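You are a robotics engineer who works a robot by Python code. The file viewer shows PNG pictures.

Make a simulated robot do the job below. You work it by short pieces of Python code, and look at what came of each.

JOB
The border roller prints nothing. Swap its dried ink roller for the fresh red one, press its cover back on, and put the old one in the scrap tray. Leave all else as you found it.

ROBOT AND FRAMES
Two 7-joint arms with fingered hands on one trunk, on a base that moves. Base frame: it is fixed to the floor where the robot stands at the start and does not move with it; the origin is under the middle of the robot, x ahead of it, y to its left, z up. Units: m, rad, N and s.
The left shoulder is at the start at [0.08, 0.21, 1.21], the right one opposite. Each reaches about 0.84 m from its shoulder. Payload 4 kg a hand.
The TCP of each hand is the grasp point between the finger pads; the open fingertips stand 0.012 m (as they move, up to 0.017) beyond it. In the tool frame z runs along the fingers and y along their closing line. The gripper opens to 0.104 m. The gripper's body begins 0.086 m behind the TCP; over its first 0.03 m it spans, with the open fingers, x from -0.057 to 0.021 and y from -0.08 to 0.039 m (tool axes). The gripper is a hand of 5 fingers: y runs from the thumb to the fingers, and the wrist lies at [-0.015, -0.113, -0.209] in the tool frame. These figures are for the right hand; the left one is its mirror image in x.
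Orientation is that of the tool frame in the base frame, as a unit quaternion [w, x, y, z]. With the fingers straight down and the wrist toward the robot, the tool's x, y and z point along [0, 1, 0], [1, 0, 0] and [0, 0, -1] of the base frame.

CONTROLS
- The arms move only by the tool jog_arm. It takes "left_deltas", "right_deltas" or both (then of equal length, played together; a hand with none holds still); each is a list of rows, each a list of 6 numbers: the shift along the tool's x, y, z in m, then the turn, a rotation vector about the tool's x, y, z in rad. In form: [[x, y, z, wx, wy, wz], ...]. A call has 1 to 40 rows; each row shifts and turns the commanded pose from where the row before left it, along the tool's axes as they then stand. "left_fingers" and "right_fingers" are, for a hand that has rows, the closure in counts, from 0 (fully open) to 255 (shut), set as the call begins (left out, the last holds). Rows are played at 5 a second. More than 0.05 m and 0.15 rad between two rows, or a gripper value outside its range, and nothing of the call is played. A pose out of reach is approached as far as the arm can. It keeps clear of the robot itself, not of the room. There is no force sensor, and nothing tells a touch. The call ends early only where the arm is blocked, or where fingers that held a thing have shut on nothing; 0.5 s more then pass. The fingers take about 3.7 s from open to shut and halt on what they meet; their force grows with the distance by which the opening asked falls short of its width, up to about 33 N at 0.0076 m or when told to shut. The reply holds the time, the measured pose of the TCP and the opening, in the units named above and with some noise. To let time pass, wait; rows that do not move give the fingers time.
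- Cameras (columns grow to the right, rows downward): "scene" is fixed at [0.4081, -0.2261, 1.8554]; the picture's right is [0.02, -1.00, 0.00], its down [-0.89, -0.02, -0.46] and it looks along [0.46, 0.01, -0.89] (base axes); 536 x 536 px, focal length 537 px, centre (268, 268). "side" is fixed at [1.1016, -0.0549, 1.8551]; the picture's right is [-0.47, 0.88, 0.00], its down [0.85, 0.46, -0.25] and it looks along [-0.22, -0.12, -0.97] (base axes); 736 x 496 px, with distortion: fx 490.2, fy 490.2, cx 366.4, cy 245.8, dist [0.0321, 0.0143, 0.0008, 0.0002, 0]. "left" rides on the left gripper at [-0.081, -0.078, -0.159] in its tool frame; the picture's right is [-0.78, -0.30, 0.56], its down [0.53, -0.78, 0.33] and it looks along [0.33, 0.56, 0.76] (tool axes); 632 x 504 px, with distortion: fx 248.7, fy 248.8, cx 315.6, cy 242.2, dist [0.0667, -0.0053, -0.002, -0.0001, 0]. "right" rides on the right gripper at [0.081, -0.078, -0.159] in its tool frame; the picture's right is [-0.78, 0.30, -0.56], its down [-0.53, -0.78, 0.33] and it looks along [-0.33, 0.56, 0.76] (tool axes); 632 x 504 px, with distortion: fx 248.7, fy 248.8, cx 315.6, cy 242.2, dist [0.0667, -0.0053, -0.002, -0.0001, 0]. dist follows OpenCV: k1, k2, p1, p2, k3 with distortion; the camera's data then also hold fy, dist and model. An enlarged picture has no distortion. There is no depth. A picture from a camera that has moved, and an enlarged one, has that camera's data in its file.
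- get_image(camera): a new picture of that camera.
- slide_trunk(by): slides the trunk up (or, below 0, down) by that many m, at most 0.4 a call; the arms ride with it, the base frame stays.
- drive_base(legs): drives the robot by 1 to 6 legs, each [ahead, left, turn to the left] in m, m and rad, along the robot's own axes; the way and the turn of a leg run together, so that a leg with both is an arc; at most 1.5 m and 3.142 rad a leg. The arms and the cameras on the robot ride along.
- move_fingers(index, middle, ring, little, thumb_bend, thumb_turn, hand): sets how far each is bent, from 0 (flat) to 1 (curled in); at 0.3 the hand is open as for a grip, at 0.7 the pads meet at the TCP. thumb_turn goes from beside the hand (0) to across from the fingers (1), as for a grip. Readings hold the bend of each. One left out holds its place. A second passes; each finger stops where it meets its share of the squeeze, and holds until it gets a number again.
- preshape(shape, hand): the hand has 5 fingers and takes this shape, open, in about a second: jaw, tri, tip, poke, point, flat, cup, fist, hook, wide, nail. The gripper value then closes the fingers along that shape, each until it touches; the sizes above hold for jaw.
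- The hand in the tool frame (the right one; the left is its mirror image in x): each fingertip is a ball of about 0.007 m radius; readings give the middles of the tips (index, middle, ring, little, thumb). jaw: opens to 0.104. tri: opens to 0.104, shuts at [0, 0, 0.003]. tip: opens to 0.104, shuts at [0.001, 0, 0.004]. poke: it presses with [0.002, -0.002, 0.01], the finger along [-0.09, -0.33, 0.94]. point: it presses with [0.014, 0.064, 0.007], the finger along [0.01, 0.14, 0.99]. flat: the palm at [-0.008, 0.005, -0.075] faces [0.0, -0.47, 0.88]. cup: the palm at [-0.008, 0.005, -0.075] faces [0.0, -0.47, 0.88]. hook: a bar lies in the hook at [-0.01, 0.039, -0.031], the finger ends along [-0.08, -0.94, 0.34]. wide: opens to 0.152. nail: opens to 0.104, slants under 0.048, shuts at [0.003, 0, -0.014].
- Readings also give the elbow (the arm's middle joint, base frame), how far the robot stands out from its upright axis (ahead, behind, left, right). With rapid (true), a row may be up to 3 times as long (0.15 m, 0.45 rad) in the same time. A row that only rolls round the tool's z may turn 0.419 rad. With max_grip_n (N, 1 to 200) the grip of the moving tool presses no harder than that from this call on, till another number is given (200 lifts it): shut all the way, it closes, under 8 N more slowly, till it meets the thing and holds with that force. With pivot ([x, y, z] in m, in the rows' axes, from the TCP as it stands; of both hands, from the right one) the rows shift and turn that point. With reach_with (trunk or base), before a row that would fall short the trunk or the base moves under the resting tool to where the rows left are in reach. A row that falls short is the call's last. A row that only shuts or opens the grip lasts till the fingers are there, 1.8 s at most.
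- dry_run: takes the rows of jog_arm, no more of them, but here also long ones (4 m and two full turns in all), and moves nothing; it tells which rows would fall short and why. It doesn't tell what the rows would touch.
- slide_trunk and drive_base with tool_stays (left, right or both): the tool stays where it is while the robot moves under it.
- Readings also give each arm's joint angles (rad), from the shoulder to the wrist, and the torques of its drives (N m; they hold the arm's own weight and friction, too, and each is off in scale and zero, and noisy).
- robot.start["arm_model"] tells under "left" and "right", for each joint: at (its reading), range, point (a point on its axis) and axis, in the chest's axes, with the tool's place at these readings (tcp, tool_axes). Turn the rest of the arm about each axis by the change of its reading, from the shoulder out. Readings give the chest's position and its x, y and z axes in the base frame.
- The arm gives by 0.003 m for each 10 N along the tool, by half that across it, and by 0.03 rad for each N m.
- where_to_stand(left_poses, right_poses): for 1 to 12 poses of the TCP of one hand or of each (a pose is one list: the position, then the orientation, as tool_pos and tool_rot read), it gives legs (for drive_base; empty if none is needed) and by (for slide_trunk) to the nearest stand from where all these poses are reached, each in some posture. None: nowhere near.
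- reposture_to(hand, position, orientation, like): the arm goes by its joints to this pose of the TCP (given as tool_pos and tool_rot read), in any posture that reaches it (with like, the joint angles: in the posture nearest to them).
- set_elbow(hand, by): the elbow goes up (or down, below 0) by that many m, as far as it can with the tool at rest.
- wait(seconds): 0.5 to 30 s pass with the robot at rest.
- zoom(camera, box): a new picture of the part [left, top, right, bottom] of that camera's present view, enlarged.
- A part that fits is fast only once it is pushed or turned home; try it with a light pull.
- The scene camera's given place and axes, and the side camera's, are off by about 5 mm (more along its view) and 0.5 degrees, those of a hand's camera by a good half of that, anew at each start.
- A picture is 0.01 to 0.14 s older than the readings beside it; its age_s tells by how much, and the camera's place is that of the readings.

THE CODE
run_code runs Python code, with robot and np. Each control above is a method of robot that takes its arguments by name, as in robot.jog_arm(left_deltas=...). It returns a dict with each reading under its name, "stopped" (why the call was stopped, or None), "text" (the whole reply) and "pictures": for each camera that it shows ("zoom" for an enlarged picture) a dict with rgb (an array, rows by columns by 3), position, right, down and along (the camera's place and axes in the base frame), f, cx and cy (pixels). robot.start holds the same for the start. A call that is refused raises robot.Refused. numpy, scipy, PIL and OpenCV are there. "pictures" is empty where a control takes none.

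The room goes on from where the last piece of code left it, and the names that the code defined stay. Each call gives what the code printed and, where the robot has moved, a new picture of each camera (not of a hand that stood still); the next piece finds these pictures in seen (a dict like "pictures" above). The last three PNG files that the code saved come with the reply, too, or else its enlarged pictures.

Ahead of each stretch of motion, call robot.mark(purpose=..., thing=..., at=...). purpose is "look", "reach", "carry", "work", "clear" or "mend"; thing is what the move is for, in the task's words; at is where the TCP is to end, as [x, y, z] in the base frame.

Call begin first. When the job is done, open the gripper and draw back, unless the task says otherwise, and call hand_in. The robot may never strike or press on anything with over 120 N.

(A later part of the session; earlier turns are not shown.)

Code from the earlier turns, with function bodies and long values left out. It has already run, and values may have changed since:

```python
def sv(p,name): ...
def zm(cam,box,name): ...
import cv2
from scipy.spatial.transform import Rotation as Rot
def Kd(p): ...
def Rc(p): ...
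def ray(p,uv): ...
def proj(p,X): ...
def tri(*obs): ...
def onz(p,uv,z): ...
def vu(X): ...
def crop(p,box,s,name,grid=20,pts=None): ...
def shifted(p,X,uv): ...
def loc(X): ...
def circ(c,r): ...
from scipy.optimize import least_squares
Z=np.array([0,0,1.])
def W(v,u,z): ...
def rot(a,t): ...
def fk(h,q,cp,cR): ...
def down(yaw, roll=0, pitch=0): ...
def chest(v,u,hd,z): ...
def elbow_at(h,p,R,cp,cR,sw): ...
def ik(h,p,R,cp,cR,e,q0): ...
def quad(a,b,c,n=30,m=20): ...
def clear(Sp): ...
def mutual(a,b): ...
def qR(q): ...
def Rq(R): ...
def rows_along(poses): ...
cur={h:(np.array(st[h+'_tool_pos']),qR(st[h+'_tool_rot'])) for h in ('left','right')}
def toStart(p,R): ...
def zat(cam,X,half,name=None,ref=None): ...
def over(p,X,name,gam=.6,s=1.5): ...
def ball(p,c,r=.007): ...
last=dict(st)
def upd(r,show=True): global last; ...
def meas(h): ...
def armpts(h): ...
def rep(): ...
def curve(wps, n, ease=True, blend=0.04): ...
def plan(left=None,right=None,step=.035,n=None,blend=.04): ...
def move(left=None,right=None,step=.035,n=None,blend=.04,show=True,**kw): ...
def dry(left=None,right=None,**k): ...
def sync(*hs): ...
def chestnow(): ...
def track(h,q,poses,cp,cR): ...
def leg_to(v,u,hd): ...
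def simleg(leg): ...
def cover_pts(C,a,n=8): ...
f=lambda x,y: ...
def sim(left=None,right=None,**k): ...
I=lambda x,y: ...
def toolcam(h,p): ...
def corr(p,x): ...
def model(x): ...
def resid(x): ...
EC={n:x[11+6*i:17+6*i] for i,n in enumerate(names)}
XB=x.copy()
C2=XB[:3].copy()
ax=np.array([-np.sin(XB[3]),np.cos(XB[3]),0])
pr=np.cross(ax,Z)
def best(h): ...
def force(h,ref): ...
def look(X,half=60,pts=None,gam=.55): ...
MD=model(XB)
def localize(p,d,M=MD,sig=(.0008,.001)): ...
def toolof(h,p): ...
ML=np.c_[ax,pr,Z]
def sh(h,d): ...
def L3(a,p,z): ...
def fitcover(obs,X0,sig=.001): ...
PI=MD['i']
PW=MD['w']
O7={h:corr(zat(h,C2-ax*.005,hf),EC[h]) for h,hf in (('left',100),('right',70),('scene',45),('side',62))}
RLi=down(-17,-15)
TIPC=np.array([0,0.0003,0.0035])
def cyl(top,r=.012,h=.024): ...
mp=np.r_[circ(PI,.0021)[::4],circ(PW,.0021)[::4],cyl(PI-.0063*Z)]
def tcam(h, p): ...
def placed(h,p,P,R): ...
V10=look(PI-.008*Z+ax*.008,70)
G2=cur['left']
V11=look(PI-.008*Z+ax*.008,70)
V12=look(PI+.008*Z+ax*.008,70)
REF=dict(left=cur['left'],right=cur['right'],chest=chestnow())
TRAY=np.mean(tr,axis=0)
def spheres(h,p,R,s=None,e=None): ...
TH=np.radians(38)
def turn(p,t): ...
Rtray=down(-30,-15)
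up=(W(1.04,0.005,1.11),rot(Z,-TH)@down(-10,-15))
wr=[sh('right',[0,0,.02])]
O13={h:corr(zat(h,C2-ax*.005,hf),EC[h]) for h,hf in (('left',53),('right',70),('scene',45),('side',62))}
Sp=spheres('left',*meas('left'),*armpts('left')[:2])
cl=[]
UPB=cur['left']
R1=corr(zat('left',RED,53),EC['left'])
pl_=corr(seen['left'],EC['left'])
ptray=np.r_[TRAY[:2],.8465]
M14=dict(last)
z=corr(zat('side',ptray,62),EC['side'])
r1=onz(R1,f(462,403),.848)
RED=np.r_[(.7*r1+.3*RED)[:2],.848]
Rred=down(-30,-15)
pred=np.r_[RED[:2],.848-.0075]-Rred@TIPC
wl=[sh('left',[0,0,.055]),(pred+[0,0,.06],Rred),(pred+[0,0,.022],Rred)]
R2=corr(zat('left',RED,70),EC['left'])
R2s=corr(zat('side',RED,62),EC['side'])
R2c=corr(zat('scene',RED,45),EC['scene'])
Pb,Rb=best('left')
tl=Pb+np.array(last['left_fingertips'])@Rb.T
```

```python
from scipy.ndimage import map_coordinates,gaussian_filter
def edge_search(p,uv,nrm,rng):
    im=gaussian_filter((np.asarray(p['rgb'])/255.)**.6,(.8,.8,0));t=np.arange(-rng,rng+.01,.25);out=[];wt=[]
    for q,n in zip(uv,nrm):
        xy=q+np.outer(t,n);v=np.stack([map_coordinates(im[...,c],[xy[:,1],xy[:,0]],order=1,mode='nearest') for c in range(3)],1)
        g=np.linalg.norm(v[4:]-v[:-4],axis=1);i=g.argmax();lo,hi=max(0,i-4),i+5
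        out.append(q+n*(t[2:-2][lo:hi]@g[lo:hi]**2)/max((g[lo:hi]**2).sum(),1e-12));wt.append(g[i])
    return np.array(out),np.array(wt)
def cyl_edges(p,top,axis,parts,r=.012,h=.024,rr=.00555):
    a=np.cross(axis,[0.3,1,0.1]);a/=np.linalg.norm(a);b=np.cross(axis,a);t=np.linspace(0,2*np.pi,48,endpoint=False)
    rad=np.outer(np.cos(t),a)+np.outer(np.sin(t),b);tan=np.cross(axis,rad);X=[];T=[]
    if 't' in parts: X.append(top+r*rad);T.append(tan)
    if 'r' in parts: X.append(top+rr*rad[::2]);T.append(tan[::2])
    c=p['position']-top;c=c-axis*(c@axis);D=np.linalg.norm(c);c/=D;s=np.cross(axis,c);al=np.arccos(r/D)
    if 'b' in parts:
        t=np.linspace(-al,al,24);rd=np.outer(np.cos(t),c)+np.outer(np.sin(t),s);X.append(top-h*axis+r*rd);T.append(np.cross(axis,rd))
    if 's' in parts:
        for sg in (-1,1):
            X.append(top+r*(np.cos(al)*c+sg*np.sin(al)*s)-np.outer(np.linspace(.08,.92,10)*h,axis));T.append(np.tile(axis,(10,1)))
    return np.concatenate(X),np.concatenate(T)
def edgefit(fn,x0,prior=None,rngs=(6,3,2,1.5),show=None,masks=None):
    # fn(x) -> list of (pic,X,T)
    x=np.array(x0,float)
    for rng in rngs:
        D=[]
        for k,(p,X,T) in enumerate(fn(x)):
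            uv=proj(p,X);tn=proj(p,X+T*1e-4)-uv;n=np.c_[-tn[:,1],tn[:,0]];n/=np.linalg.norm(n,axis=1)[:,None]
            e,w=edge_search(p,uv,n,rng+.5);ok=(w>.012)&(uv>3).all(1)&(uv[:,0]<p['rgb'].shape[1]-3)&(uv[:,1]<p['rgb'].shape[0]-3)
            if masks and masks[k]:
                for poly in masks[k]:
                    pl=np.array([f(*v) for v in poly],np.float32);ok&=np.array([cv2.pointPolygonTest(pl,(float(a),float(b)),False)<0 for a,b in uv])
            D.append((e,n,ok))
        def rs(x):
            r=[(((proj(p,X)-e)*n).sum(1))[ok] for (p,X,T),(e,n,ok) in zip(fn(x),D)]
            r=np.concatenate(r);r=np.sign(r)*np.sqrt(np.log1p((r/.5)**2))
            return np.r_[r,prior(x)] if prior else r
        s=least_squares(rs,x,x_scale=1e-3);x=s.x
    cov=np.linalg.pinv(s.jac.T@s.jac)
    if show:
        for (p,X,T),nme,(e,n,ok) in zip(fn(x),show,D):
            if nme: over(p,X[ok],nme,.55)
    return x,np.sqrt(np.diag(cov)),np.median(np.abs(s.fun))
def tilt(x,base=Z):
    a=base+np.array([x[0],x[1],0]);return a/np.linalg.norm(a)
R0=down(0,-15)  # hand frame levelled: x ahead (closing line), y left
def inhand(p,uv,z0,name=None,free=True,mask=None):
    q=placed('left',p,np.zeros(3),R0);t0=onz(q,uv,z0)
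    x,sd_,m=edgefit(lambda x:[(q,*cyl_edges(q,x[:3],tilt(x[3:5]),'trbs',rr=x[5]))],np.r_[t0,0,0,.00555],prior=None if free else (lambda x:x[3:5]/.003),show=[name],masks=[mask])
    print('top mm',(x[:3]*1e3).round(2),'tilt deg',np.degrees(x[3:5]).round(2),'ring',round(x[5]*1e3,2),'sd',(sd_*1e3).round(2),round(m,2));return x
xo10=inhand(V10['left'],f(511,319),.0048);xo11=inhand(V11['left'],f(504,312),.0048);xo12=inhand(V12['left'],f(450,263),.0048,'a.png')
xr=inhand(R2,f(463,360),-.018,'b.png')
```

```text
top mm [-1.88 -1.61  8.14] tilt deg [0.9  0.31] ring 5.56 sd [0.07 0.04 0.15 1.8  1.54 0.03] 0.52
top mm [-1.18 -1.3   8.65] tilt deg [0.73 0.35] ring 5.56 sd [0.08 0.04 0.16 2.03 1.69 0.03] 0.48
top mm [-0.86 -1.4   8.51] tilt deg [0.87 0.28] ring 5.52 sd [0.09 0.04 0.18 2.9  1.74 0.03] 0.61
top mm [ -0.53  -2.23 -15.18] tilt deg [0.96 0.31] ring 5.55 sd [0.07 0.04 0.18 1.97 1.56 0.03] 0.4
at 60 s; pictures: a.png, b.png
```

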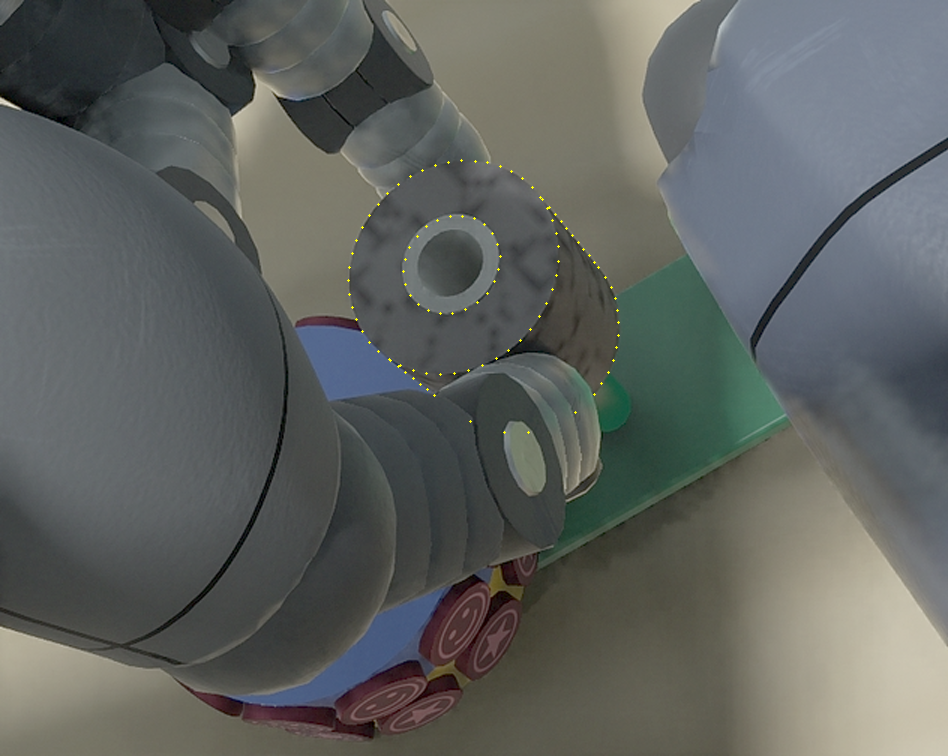

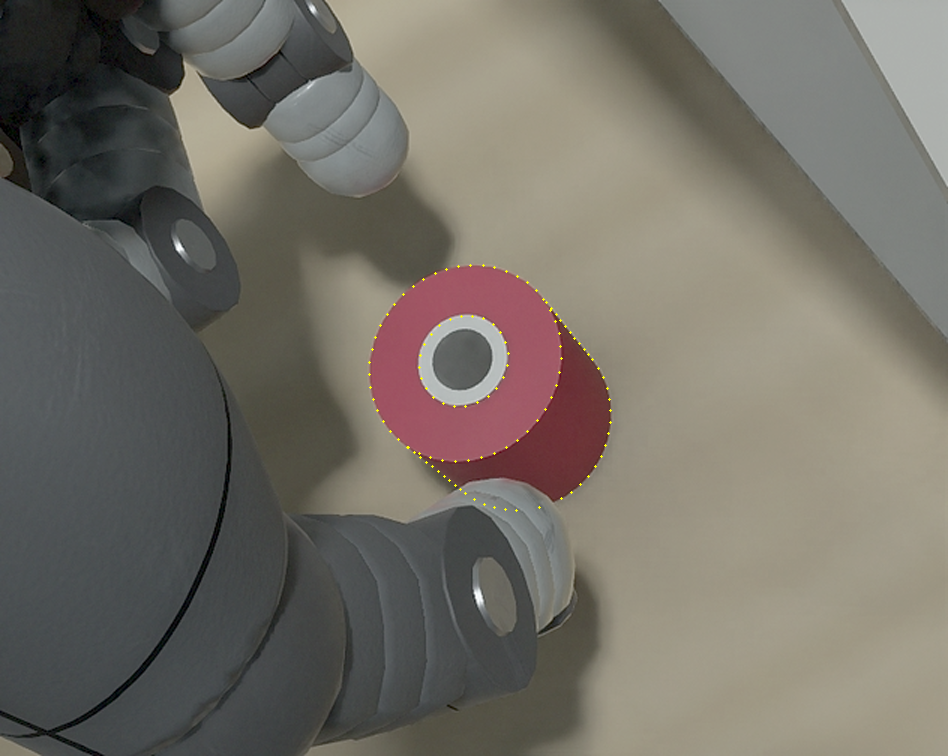

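```python
d=rot(Z,np.radians(-30))@np.array([.00075,-.0007,-.0233])
r=move([sh('left',d)],n=4,show=False)
Ra=zat('left',cur['left'][0],70);xa=inhand(Ra,proj(placed('left',Ra,np.zeros(3),R0),xo12[:3])[0],.0085)
r=move([cur['left']],n=1,left_fingers=255,max_grip_n=8,show=False);print(last['left_gripper_width'],last['left_fingertips'])
Rb_=zat('left',cur['left'][0],70);xb=inhand(Rb_,proj(placed('left',Rb_,np.zeros(3),R0),xo12[:3])[0],.0085,'b.png')
if .016<last['left_gripper_width']<.024:
    robot.mark(purpose='carry',thing='fresh red ink roller, onto the pin of the border roller',at=G2[0].tolist())
    wl=[sh('left',[0,0,.05]),(W(.745,.36,1.0),down(-22,-15)),UPB];sim(wl,step=.03,blend=.03)
    r=move(wl,step=.03,blend=.03)
    Rc_=zat('left',cur['left'][0],70);xc=inhand(Rc_,proj(placed('left',Rc_,np.zeros(3),R0),xb[:3])[0],.0085,'a.png')
```

```text
top mm [-1.96 -1.48  8.48] tilt deg [0.85 0.39] ring 5.52 sd [0.07 0.03 0.14 1.66 1.45 0.03] 0.43
0.0215 [[-0.0006, 0.0166, 0.005], [0.0092, -0.0036, -0.0534], [0.0254, -0.0071, -0.061], [0.0361, -0.0068, -0.0675], [-0.0002, -0.0184, 0.0032]]
top mm [-1.65 -1.72  9.06] tilt deg [0.99 0.74] ring 5.52 sd [0.07 0.04 0.16 2.2  1.54 0.03] 0.48
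left n 14 clear [0.05  0.17  0.596 0.287 0.001] sw 75 q [ 1.29  1.22 -1.62  1.84  0.93 -0.98  0.87] margin [0.23 0.95 0.21 0.7  1.93 1.02 2.13]
right n 14 clear [0.043 0.345 0.057 0.147 0.091] sw 3 q [ 0.35  0.6  -0.07  0.37  2.1  -0.51 -2.26] margin [1.52 1.57 2.5  0.34 0.77 1.5  0.74]
mutual [0.32 0.32 0.32 0.32 0.32 0.32 0.32 0.32 0.32 0.32 0.32 0.32 0.32 0.32 0.32]
left pos [0.9017 0.0376 1.1099] err mm [ 1.8 -0.7 -0.2] rot err deg [-0.38 -0.17 -0.02] w 0.0215
   elbow vu [0.444 0.567 1.286] swivel 75 clear [0.079 0.186 0.596 0.285 0.268] q [1.295, 1.222, -1.625, 1.843, 0.927, -0.97, 0.876] tau [-0.71, 10.78, 5.28, 1.3, -0.16, 0.73, 0.09]
right pos [ 0.8766 -0.5486  0.8719] err mm [-1.6 -3.6 -0.2] rot err deg [-0.07 -0.46  0.15] w 0.0001
   elbow vu [ 0.557 -0.181  1.13 ] swivel 6 clear [0.045 0.347 0.055 0.147 0.091] q [0.354, 0.585, -0.079, 0.403, 2.084, -0.501, -2.244] tau [0.0, 12.24, 0.09, 6.13, 0.55, -0.8, 0.13]
t 66.4 mutual 0.32 base [0.3299, -0.0471, -0.329] chest [0.3349, -0.0474, 1.3904] out [0.703, 0.27, 0.561, 0.397]
top mm [-1.38 -1.94  8.95] tilt deg [1.31 0.78] ring 5.54 sd [0.07 0.04 0.16 2.46 1.66 0.03] 0.51
at 66 s; pictures: scene, left, side, b.png, a.png
```

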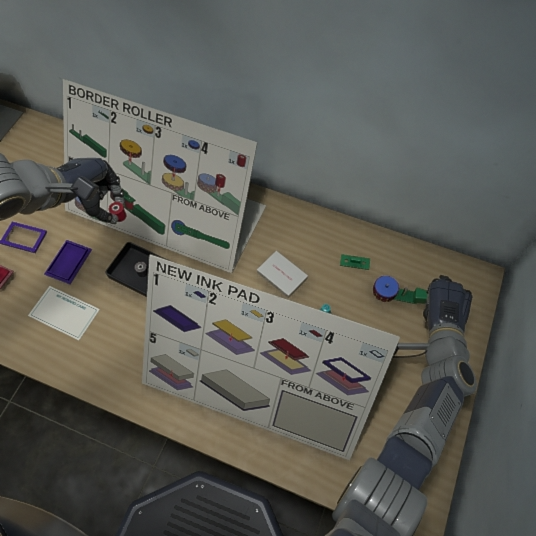

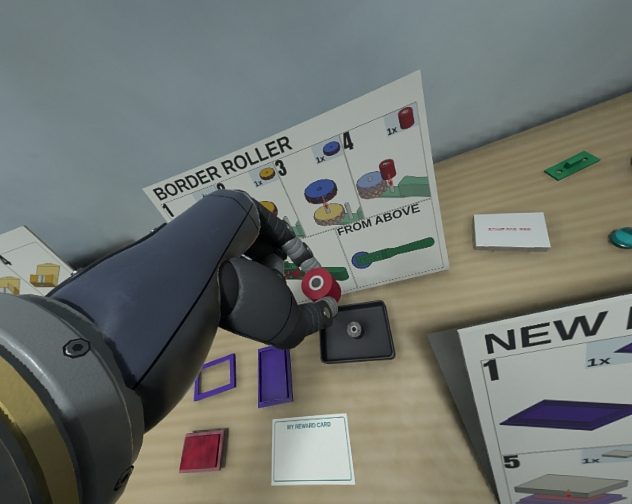

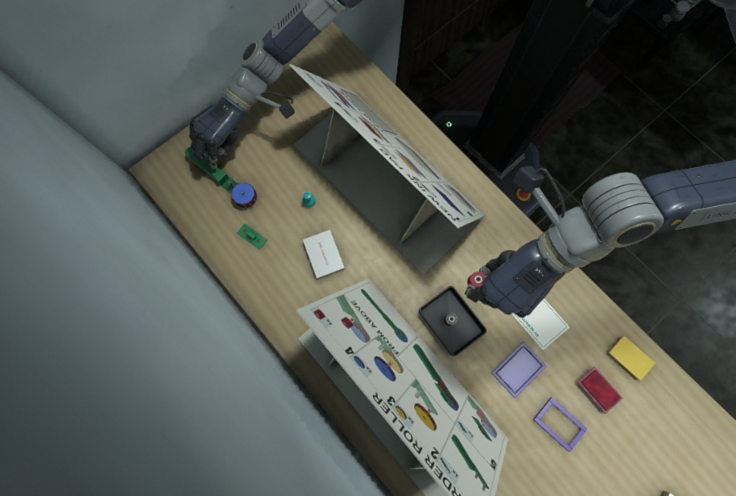

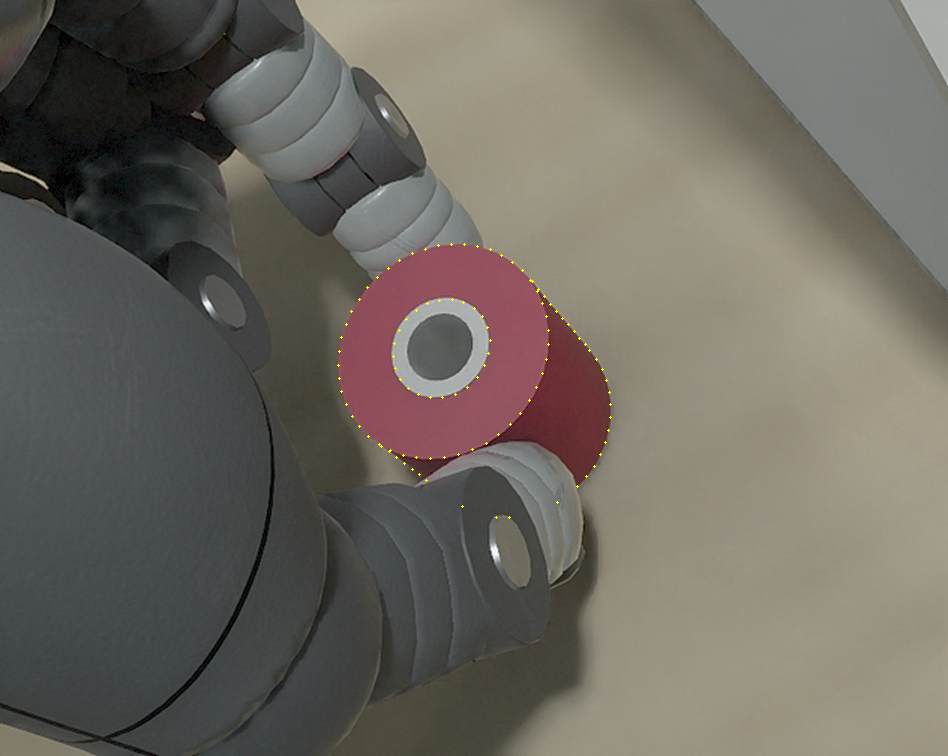

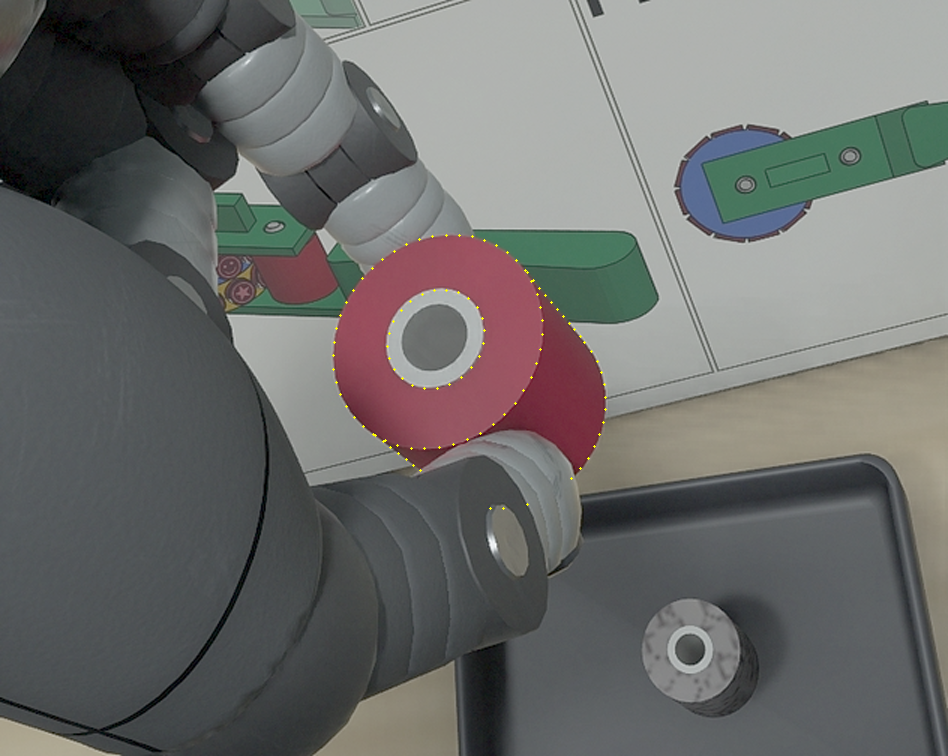

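```python
cpR,cRR=REF['chest'];hd=np.degrees(np.arctan2(cRR[1,0],cRR[0,0]));tv=vu(cpR)
leg=leg_to(tv[0]+.006,tv[1],hd);print(leg);simleg(leg)
r=robot.drive_base(legs=[leg.tolist()],tool_stays='right');upd(r,False);cur['left']=best('left');rep();print(r['text'][:100],vu(chestnow()[0]))
wl=[(REF['left'][0]+L3(18,3,45),RLi),(REF['left'][0]+L3(0,0,8),RLi)]
sim(wl+[G2],step=.03,blend=.02)
```

```text
[ 0.1422  0.0504 -0.6571]
0.0 [0.3297 0.0763] [0.078 0.185 0.596 0.285] [0.045 0.347 0.055 0.125]
0.13 [0.3474 0.0825] [0.072 0.151 0.595 0.244] [0.073 0.381 0.023 0.132]
0.25 [0.3657 0.0873] [0.091 0.12  0.575 0.207] [ 0.088  0.414 -0.008  0.143]
0.38 [0.3842 0.0905] [0.119 0.091 0.541 0.173] [ 0.106  0.449 -0.043  0.157]
0.5 [0.403  0.0922] [0.145 0.067 0.504 0.144] [ 0.128  0.483 -0.086  0.176]
0.63 [0.4218 0.0923] [0.168 0.066 0.465 0.118] [ 0.152  0.517 -0.127  0.199]
0.75 [0.4406 0.091 ] [0.188 0.075 0.424 0.095] [ 0.178  0.55  -0.167  0.224]
0.88 [0.4592 0.088 ] [0.192 0.109 0.382 0.073] [ 0.203  0.583 -0.204  0.254]
1.0 [0.4775 0.0836] [0.193 0.156 0.333 0.056] [ 0.229  0.616 -0.238  0.286]
left pos [ 0.975  -0.3723  1.1093] err mm [ 0.2 -0.  -0.4] rot err deg [ 0.04 -0.11 -0.04] w 0.0215
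   elbow vu [0.87  0.398 1.288] swivel 75 clear [0.192 0.156 0.336 0.058 0.267] q [1.293, 1.218, -1.627, 1.84, 0.923, -0.969, 0.876] tau [-0.62, 10.82, 5.5, 1.0, -0.1, 0.75, 0.07]
right pos [ 0.876  -0.5483  0.8719] err mm [-2.2 -3.3 -0.2] rot err deg [ 0.04 -0.37  0.09] w 0.0001
   elbow vu [ 0.552 -0.183  1.128] swivel 6 clear [0.046 0.348 0.054 0.148 0.091] q [-0.297, 0.564, -0.115, 0.435, 2.112, -0.482, -2.239] tau [0.07, 11.48, 0.17, 6.16, 0.5, -0.73, 0.16]
t 72.5 mutual 0.232 base [0.4724, -0.0894, -0.992] chest [0.4746, -0.095, 1.3899] out [0.64, 0.27, 0.562, 0.289]
t: 72.5
left_tool_pos: [0.975, -0.3723, 1.1093]
left_tool_rot: [0.051, 0.925, 0.358, -0.121]
left_gr [0.477  0.0821 1.3899]
left n 14 clear [0.037 0.154 0.14  0.058 0.004] sw 59 q [ 0.41  0.68 -1.55  0.98 -0.01 -0.95  1.93] margin [0.58 0.94 0.86 0.73 1.94 0.84 1.07]
right n 14 clear [0.043 0.345 0.057 0.147 0.091] sw 5 q [-0.3   0.58 -0.11  0.41  2.12 -0.49 -2.25] margin [1.57 1.59 2.45 0.38 0.74 1.51 0.76]
mutual [0.229 0.223 0.209 0.187 0.162 0.135 0.109 0.084 0.062 0.044 0.036 0.03  0.028 0.03  0.03 ]
at 73 s; pictures: scene, left, side
```

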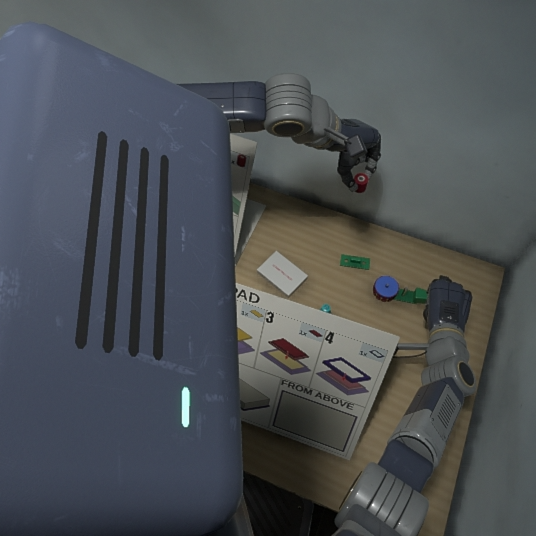

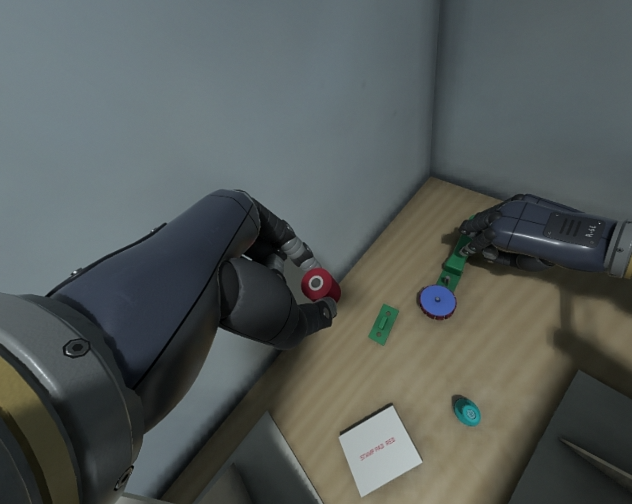

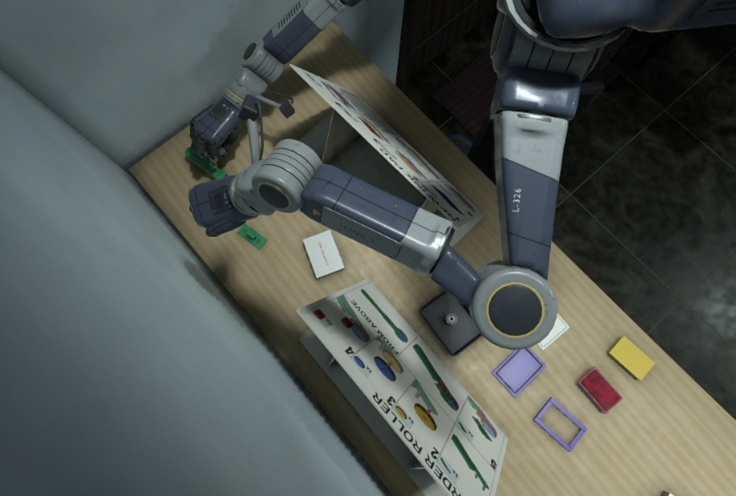

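```python
cur['right']=best('right')
O14={h:corr(zat(h,X,hf),EC[h]) for h,X,hf in (('left',C2,53),('right',PI+.004*Z+ax*.008,70),('scene',C2,45))}
BOXR=None
wl=[(REF['left'][0]+L3(18,3,50),RLi),(REF['left'][0]+L3(0,0,6),RLi)]
r=move(wl,step=.03,blend=.02);M16=dict(last)
V13=look(PI+.008*Z+ax*.008,70)
xd=inhand(V13['left'],proj(placed('left',V13['left'],np.zeros(3),R0),xc[:3])[0],.0089)
```

```text
left pos [ 0.8897 -0.5015  0.8883] err mm [-2.2 -0.5  0.1] rot err deg [0.01 0.13 0.14] w 0.0215
   elbow vu [0.857 0.204 1.16 ] swivel 56 clear [0.043 0.156 0.138 0.1   0.046] q [0.497, 0.709, -1.555, 1.162, 0.028, -1.073, 1.854] tau [-0.04, 11.34, 3.07, 2.39, -0.48, 0.19, -0.02]
right pos [ 0.8755 -0.5479  0.8725] err mm [-0.2  0.9 -0.1] rot err deg [-0.18  0.02  0.01] w 0.0001
   elbow vu [ 0.55  -0.181  1.126] swivel 5 clear [0.045 0.348 0.055 0.149 0.091] q [-0.297, 0.56, -0.119, 0.442, 2.11, -0.48, -2.236] tau [-0.02, 12.35, 0.26, 5.98, 0.57, -0.88, 0.12]
t 75.5 mutual 0.03 base [0.4724, -0.0894, -0.992] chest [0.4737, -0.0957, 1.3885] out [0.639, 0.27, 0.397, 0.29]
top mm [-1.16 -1.73  8.66] tilt deg [1.46 0.82] ring 5.58 sd [0.08 0.04 0.16 2.5  1.81 0.03] 0.57
at 76 s; pictures: scene, left, side, a.png, b.png
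```

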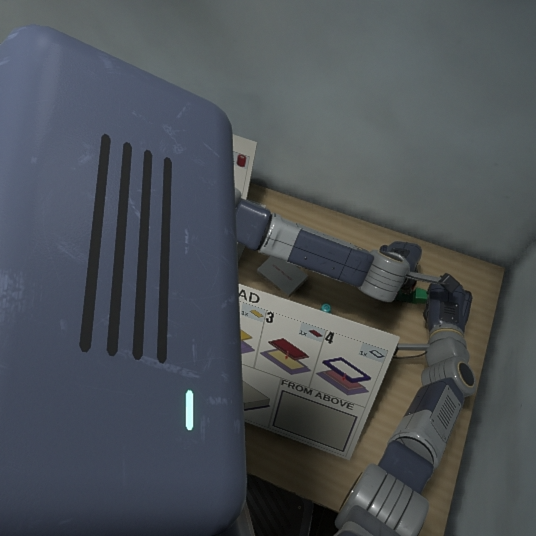

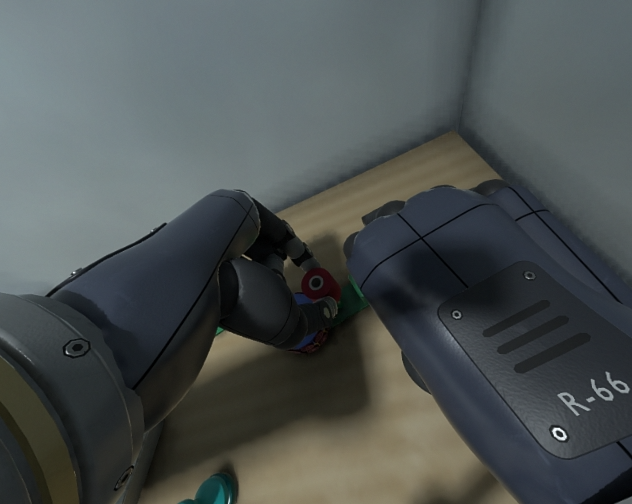

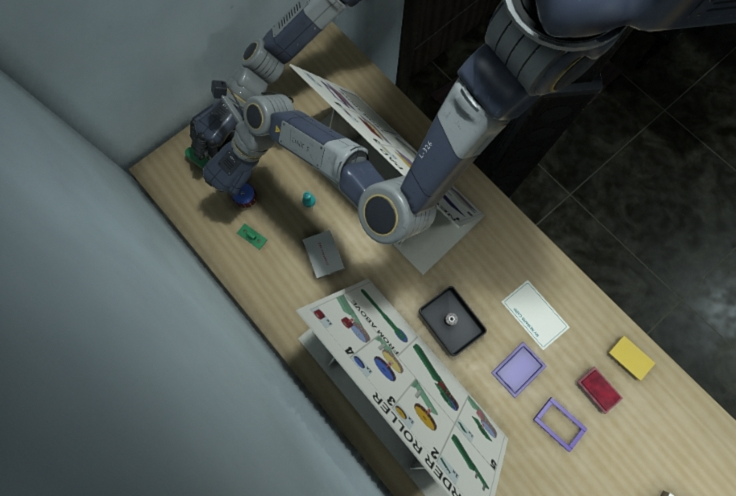

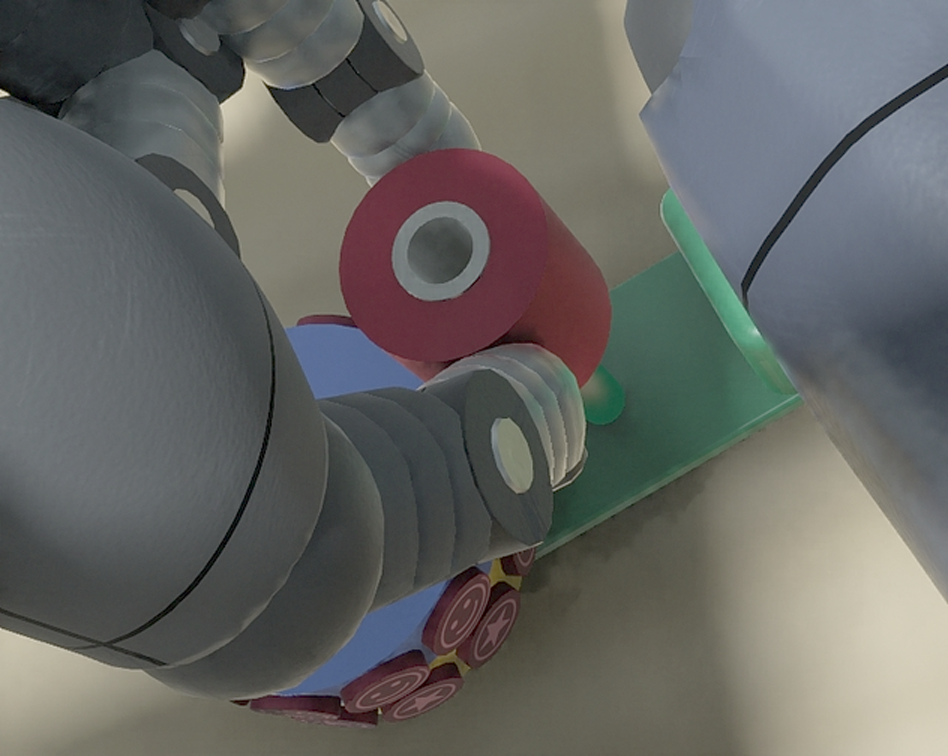

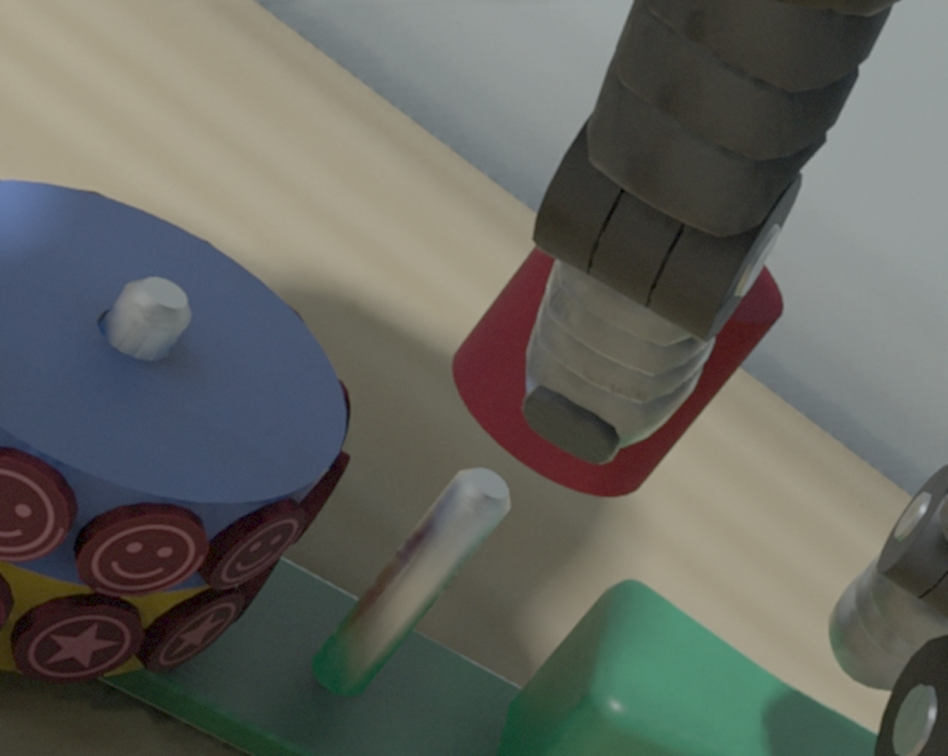

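```python
def circ_e(c,r,n=36,t0=0,t1=2*np.pi):
    t=np.linspace(t0,t1,n,endpoint=False);rad=np.outer(np.cos(t),ax)+np.outer(np.sin(t),pr);return c+r*rad,np.cross(Z,rad)
def line_e(a,b,n=10):
    d=(b-a);return a+np.outer(np.linspace(.06,.94,n),d),np.tile(d/np.linalg.norm(d),(n,1))
def cat(L): return np.concatenate([l[0] for l in L]),np.concatenate([l[1] for l in L])
# body params: pin r, foot depth, wheel r, wheel depth, plate half width, pin top r
BP=np.array([.0034,.0303,.0235,.0063,.014,.0021])
def body_e(p,parts,b):
    L=[];c=p['position']-PI;an=np.arctan2(c@pr,c@ax);F=PI-b[1]*Z
    if 'W' in parts: L.append(circ_e(PW,b[5],12))
    if 'I' in parts: L.append(circ_e(PI,b[5],12))
    if 'f' in parts: L.append(circ_e(F,b[0],14,an-1.5,an+1.7))
    if 'p' in parts:
        for s in (-1,1):
            o=b[0]*(np.cos(an+s*1.55)*ax+np.sin(an+s*1.55)*pr);L.append(line_e(F+o,PI-.003*Z+o,12))
    if 'w' in parts: L.append(circ_e(PW-b[3]*Z,b[2],72))
    if 'e' in parts: L.append(line_e(F+b[4]*pr+.012*ax,F+b[4]*pr-.02*ax,16))
    return cat(L)
def ptinit(p,d):
    M=dict(MD);M['f']=PI-BP[1]*Z;return localize(p,d,M,sig=(.0015,.0003))
thumbL13=[(0,90),(100,130),(200,205),(270,295),(318,395),(420,380),(470,345),(540,340),(585,385),(592,470),(560,495),(548,550),(380,610),(330,660),(260,700),(0,756)]
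thumbL12=[(x+10,y+5) for x,y in thumbL13];handR13=[(620,0),(635,115),(655,215),(790,400),(948,600),(948,0)];handR12=[(640,0),(655,180),(785,420),(948,650),(948,0)]
VIEWS=[(ptinit(V13['left'],dict(f=f(603,401))),'fwe',0,'trbs',[thumbL13,handR13]),
(ptinit(V13['right'],dict(w=f(165,293),i=f(487,484))),'WIfpwe',0,'bs',[[(640,0),(530,240),(520,400),(560,460),(625,465),(715,370),(810,180),(900,0)]]),
(ptinit(V12['left'],dict(f=f(608,408))),'fwe',1,'trbs',[thumbL12,handR12]),
(ptinit(V12['right'],dict(w=f(163,289))),'Wfpwe',1,'bs',[[(640,0),(515,260),(495,440),(540,495),(600,500),(700,390),(795,200),(900,0)]]),
(ptinit(O7['left'],dict(w=f(262,458),i=f(641,283))),'WIwe',2,'trb',None),
(ptinit(O7['right'],dict(w=f(256,261),i=f(585,468))),'WIw',2,'tbs',None)]
def jointfit(VIEWS,tops,freeb=True,show=None,b0=None):
    nv=len(VIEWS);nt=len(tops);b0=np.r_[BP,.012,.024,.00555] if b0 is None else b0
    def fn(x):
        b=x[:9];o=[]
        for k,(p,bp,ti,cpx,mk) in enumerate(VIEWS):
            q=corr(p,x[9+5*nt+6*k:15+5*nt+6*k]);c=x[9+5*ti:14+5*ti]
            o.append((q,*cat([body_e(q,bp,b),cyl_edges(q,c[:3],tilt(c[3:]),cpx,b[6],b[7],b[8])])))
        return o
    x0=np.r_[b0,np.concatenate([np.r_[t,0,0] for t in tops]),np.zeros(6*nv)]
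    pri=lambda x:np.r_[(x[:9]-b0)/(.0005 if freeb else 1e-5),x[9+5*nt:]/np.tile([.0012]*3+[.001]*3,nv)]
    x,sd_,m=edgefit(fn,x0,pri,rngs=(7,5,3,2,1.5),show=show,masks=[v[4] for v in VIEWS])
    print('body',(x[:9]*1e3).round(2),m)
    for i in range(nt):
        c=x[9+5*i:14+5*i];a=tilt(c[3:]);print(i,'bottom rel pin (a,p,z)',(ML.T@(c[:3]-a*x[7]-PI)*1e3).round(2),'tilt a,p',np.degrees([a@ax,a@pr]).round(2),'sd',(sd_[9+5*i:12+5*i]*1e3).round(2))
    print((x[9+5*nt:].reshape(-1,6)*1e3).round(1));return x
def top_from(p,xin):
    P,R=toolof('left',p);return P+R@R0.T@xin[:3]
tops=[top_from(VIEWS[0][0],xd),top_from(VIEWS[2][0],xo12),PI-.0063*Z];print([ML.T@(t-PI)*1e3 for t in tops])
xj=jointfit(VIEWS,tops,show=['a.png','b.png',None,'c.png',None,None])
```

```text
loc [ 0.2  1.4 -0.4 -0.   0.   0. ] [0.  0.1]
loc [ 0.3 -1.3 -1.7  0.  -0.   0. ] [-0.3 -0.7  0.3  0.6]
loc [-0.5  1.1 -0.2 -0.  -0.   0. ] [-0.   0.1]
loc [-0.2 -1.7 -0.2  0.  -0.   0. ] [-0.  -0.1]
loc [ 0.1 -0.4 -0.5  0.   0.   0. ] [-0.7 -1.4  0.7  1.3]
loc [ 0.4 -1.8 -0.7  0.   0.   0. ] [-0.2 -0.2  0.2  0. ]
[array([ 0.0735, -1.773 , 40.1161]), array([ 0.6198, -0.85  , 33.3824]), array([ 0. ,  0. , -6.3])]
body [ 2.84 32.23 23.86  6.24 14.34  2.36 12.2  25.04  5.64] 0.48439574661028306
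0 bottom rel pin (a,p,z) [-0.75 -1.27 12.42] tilt a,p [0.34 1.09] sd [0.08 0.05 0.09]
1 bottom rel pin (a,p,z) [ 0.36 -0.74  8.  ] tilt a,p [0.1  0.61] sd [0.08 0.05 0.11]
2 bottom rel pin (a,p,z) [ -0.02   0.15 -31.73] tilt a,p [0.06 0.08] sd [0.04 0.04 0.05]
[[ 1.2 -0.5 -0.4 -0.7 -0.6  1.7]
 [ 0.3 -0.1 -1.  -0.5  0.7 -1.2]
 [ 0.1 -0.9 -2.5 -1.1  0.9  1.5]
 [ 0.8  0.2 -2.2 -0.3  0.3 -1.3]
 [ 0.2 -0.3 -0.   1.4 -0.6  0.7]
 [-0.2  0.2  0.7  0.5  0.1  0.2]]
at 76 s; pictures: a.png, b.png, c.png
```

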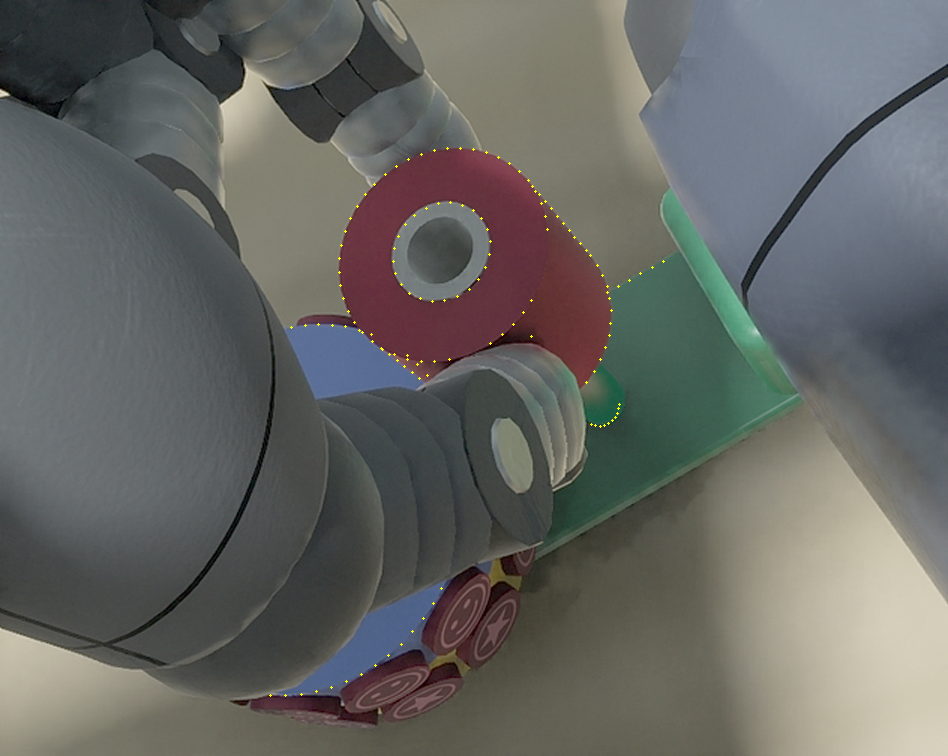

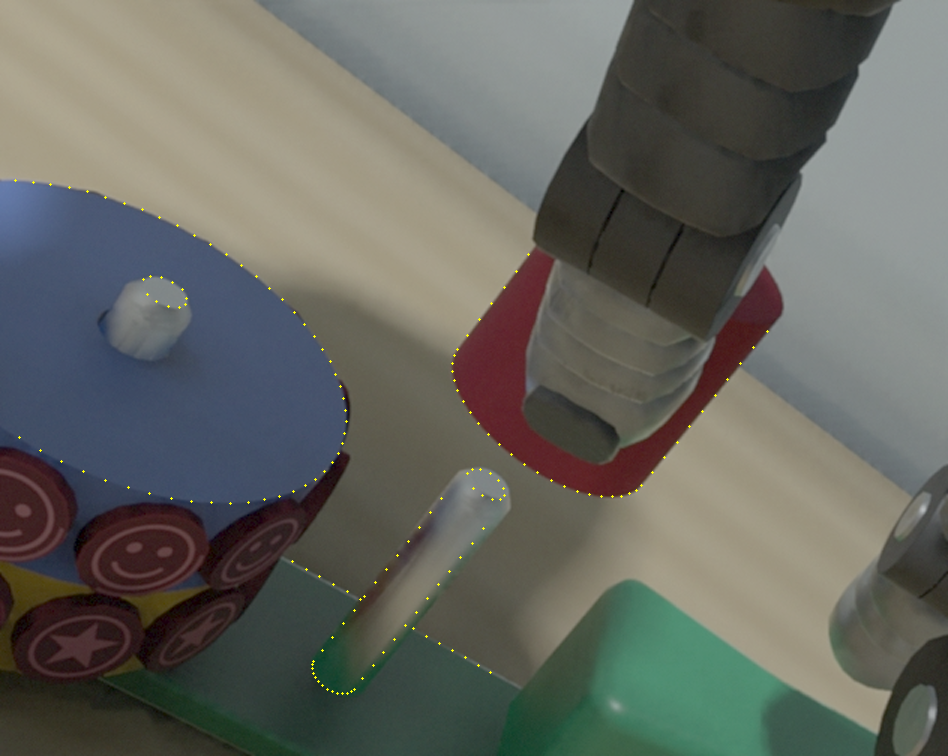

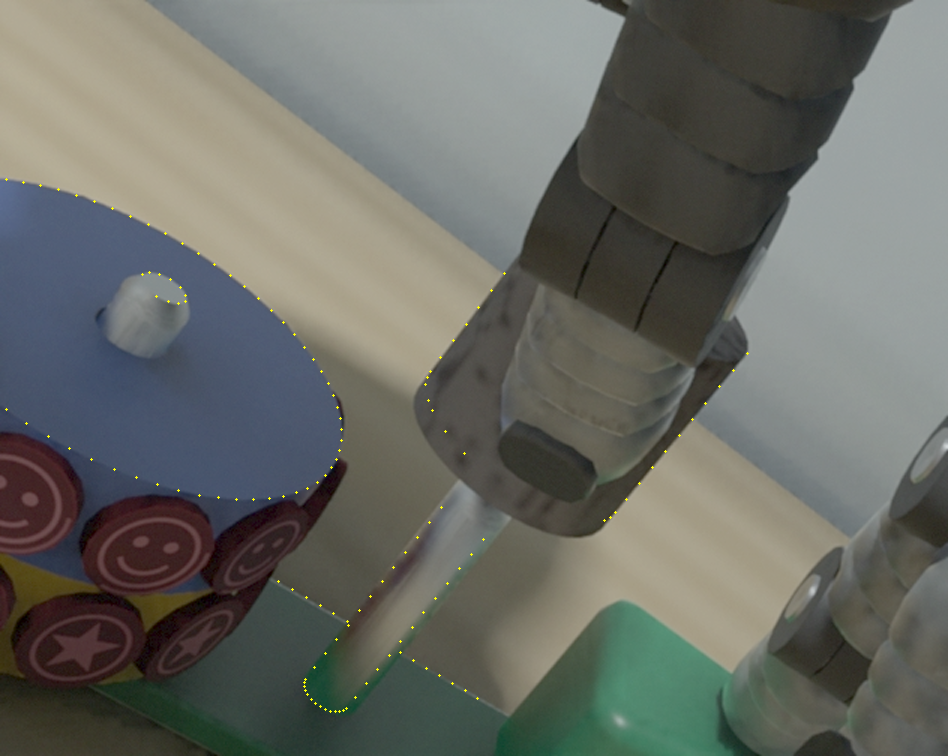

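```python
def jointfit(VIEWS,tops,b0,sb,show=None,rngs=(5,4,3,2,1.5)):
    nv=len(VIEWS);nt=len(tops)
    def fn(x):
        b=x[:9];o=[]
        for k,(p,bp,ti,cpx,mk) in enumerate(VIEWS):
            q=corr(p,x[9+5*nt+6*k:15+5*nt+6*k]);c=x[9+5*ti:14+5*ti]
            o.append((q,*cat([body_e(q,bp,b),cyl_edges(q,c[:3],tilt(c[3:]),cpx,b[6],b[7],b[8])])))
        return o
    x0=np.r_[b0,np.concatenate([np.r_[t,0,0] for t in tops]),np.zeros(6*nv)]
    pri=lambda x:np.r_[(x[:9]-b0)/sb,x[9+5*nt:]/np.tile([.0012]*3+[.001]*3,nv)]
    x,sd_,m=edgefit(fn,x0,pri,rngs=rngs,show=show,masks=[v[4] for v in VIEWS])
    print('body',(x[:9]*1e3).round(2),m)
    for i in range(nt):
        c=x[9+5*i:14+5*i];a=tilt(c[3:]);print(i,'bottom rel pin (a,p,z)',(ML.T@(c[:3]-a*x[7]-PI)*1e3).round(2),'tilt a,p',np.degrees([a@ax,a@pr]).round(2),'sd',(sd_[9+5*i:12+5*i]*1e3).round(2))
    return x,[o[0] for o in fn(x)]
VW=[(corr(v[0],xj[24+6*k:30+6*k]*.5),)+v[1:] for k,v in enumerate(VIEWS)]
b0=np.array([3.4,31.3,23.9,6.24,14.2,2.25,12.2,24.8,5.64])*1e-3
xj2,CAMS=jointfit(VW,[xj[9:12],PI+L3(.3,-.3,30.0),xj[19:22]],b0,np.array([.01,.3,.3,.3,.3,.1,.2,.3,.2])*1e-3,show=['a.png','b.png',None,'c.png',None,None])
```

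```text
body [ 3.4  31.56 23.68  6.19 13.8   2.34 12.12 24.89  5.61] 0.43757030450438106
0 bottom rel pin (a,p,z) [-0.41 -1.32 12.33] tilt a,p [0.29 1.12] sd [0.08 0.05 0.08]
1 bottom rel pin (a,p,z) [0.56 0.1  5.15] tilt a,p [0.13 0.48] sd [0.07 0.05 0.08]
2 bottom rel pin (a,p,z) [  0.26   0.13 -31.53] tilt a,p [0.06 0.05] sd [0.04 0.03 0.05]
at 76 s; pictures: a.png, b.png, c.png
```

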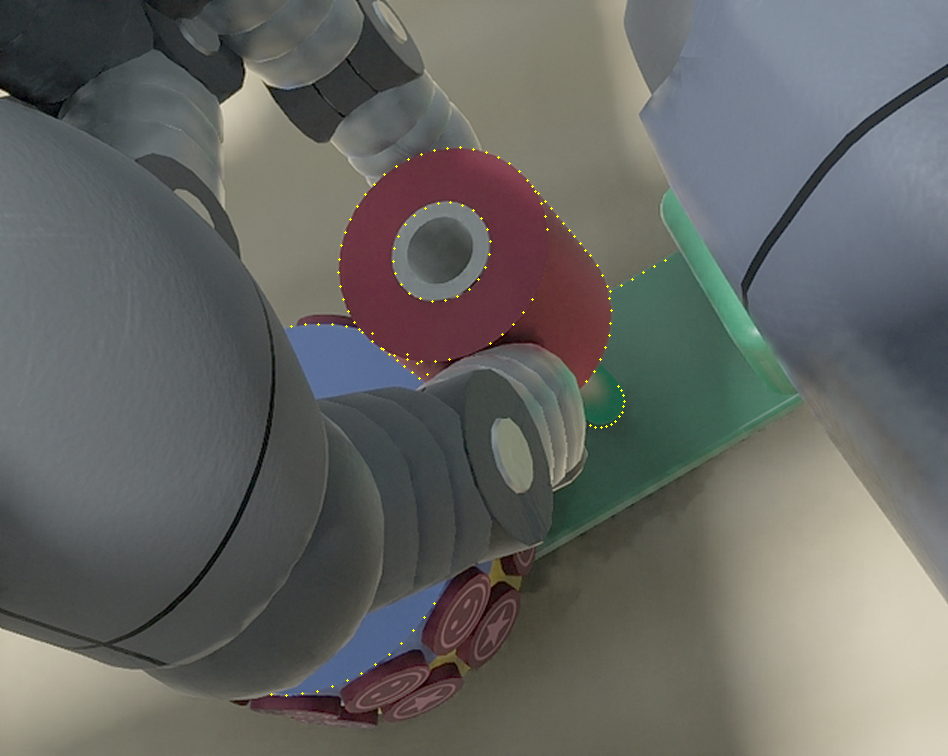

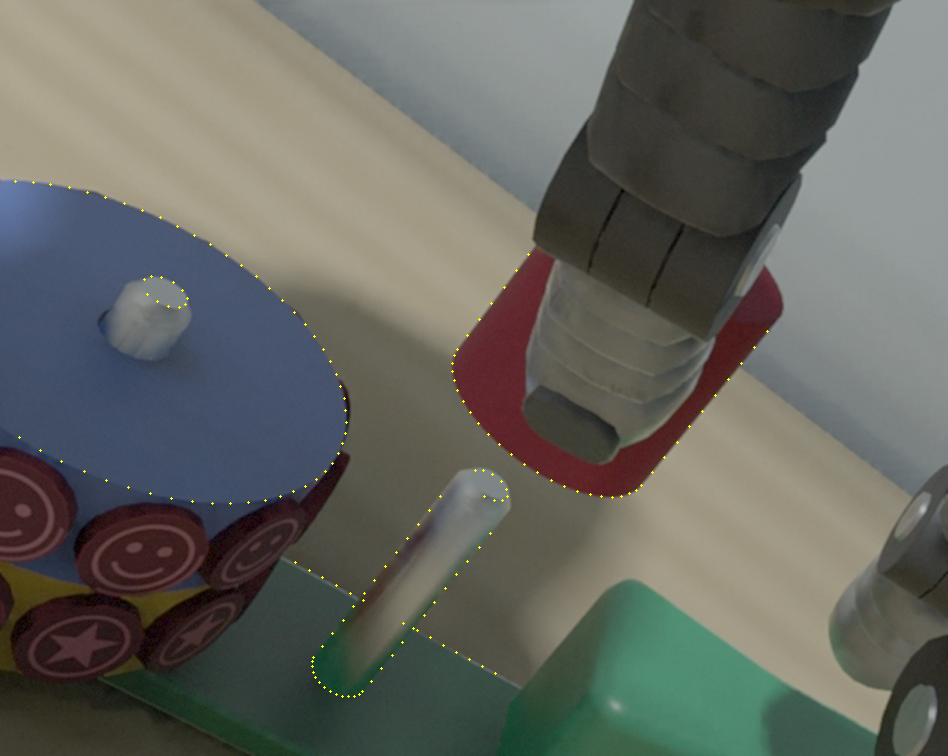

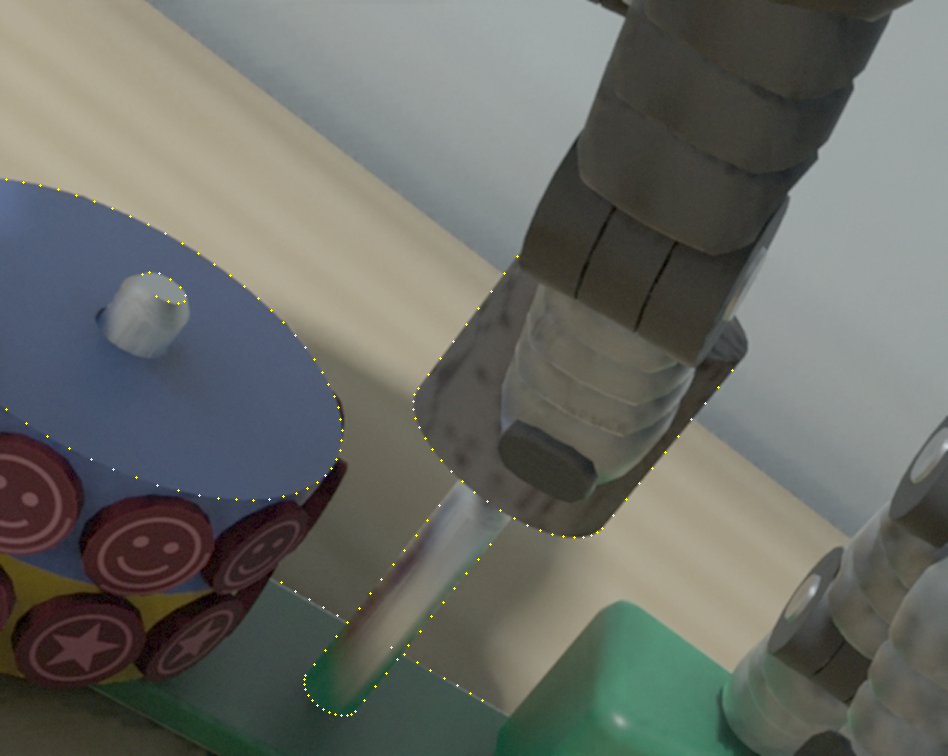

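```python
BJ=xj2[:9].copy();c=xj2[9:14];axis=tilt(c[3:]);bot=c[:3]-axis*BJ[7]
Rfix=Rot.from_rotvec(np.cross(axis,Z)*.9).as_matrix()
Pt,_=toolof('left',CAMS[0]);goal=PI+L3(.25,.1,2.0)
d=(goal+Rfix@(Pt-bot))-Pt;print(ML.T@d*1e3)
r=move([(cur['left'][0]+d,Rfix@cur['left'][1])],n=3);M17=dict(last)
V14=look(PI+.004*Z+ax*.008,70)
def recam(p,q): o=dict(p);o.update({k:q[k] for k in ('position','right','down','along')});return o
```

```text
[  0.5824   1.1027 -10.3113]
left pos [ 0.8918 -0.5014  0.8784] err mm [-1.3 -0.8  0.5] rot err deg [-0.02  0.17  0.18] w 0.0215
   elbow vu [0.854 0.198 1.163] swivel 57 clear [0.043 0.161 0.138 0.099 0.036] q [0.475, 0.698, -1.555, 1.119, -0.005, -1.052, 1.878] tau [-1.09, 11.37, 3.02, 2.05, -0.52, 0.02, 0.06]
right pos [ 0.8756 -0.548   0.8726] err mm [-0.1  0.8 -0. ] rot err deg [-0.18  0.02  0.01] w 0.0001
   elbow vu [ 0.55  -0.181  1.126] swivel 5 clear [0.045 0.348 0.055 0.149 0.091] q [-0.297, 0.56, -0.119, 0.442, 2.11, -0.48, -2.234] tau [-0.15, 11.38, 0.22, 6.28, 0.56, -0.78, 0.13]
t 76.5 mutual 0.031 base [0.4724, -0.0894, -0.992] chest [0.4737, -0.0957, 1.3885] out [0.64, 0.27, 0.392, 0.29]
at 77 s; pictures: scene, left, side, a.png, b.png
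```

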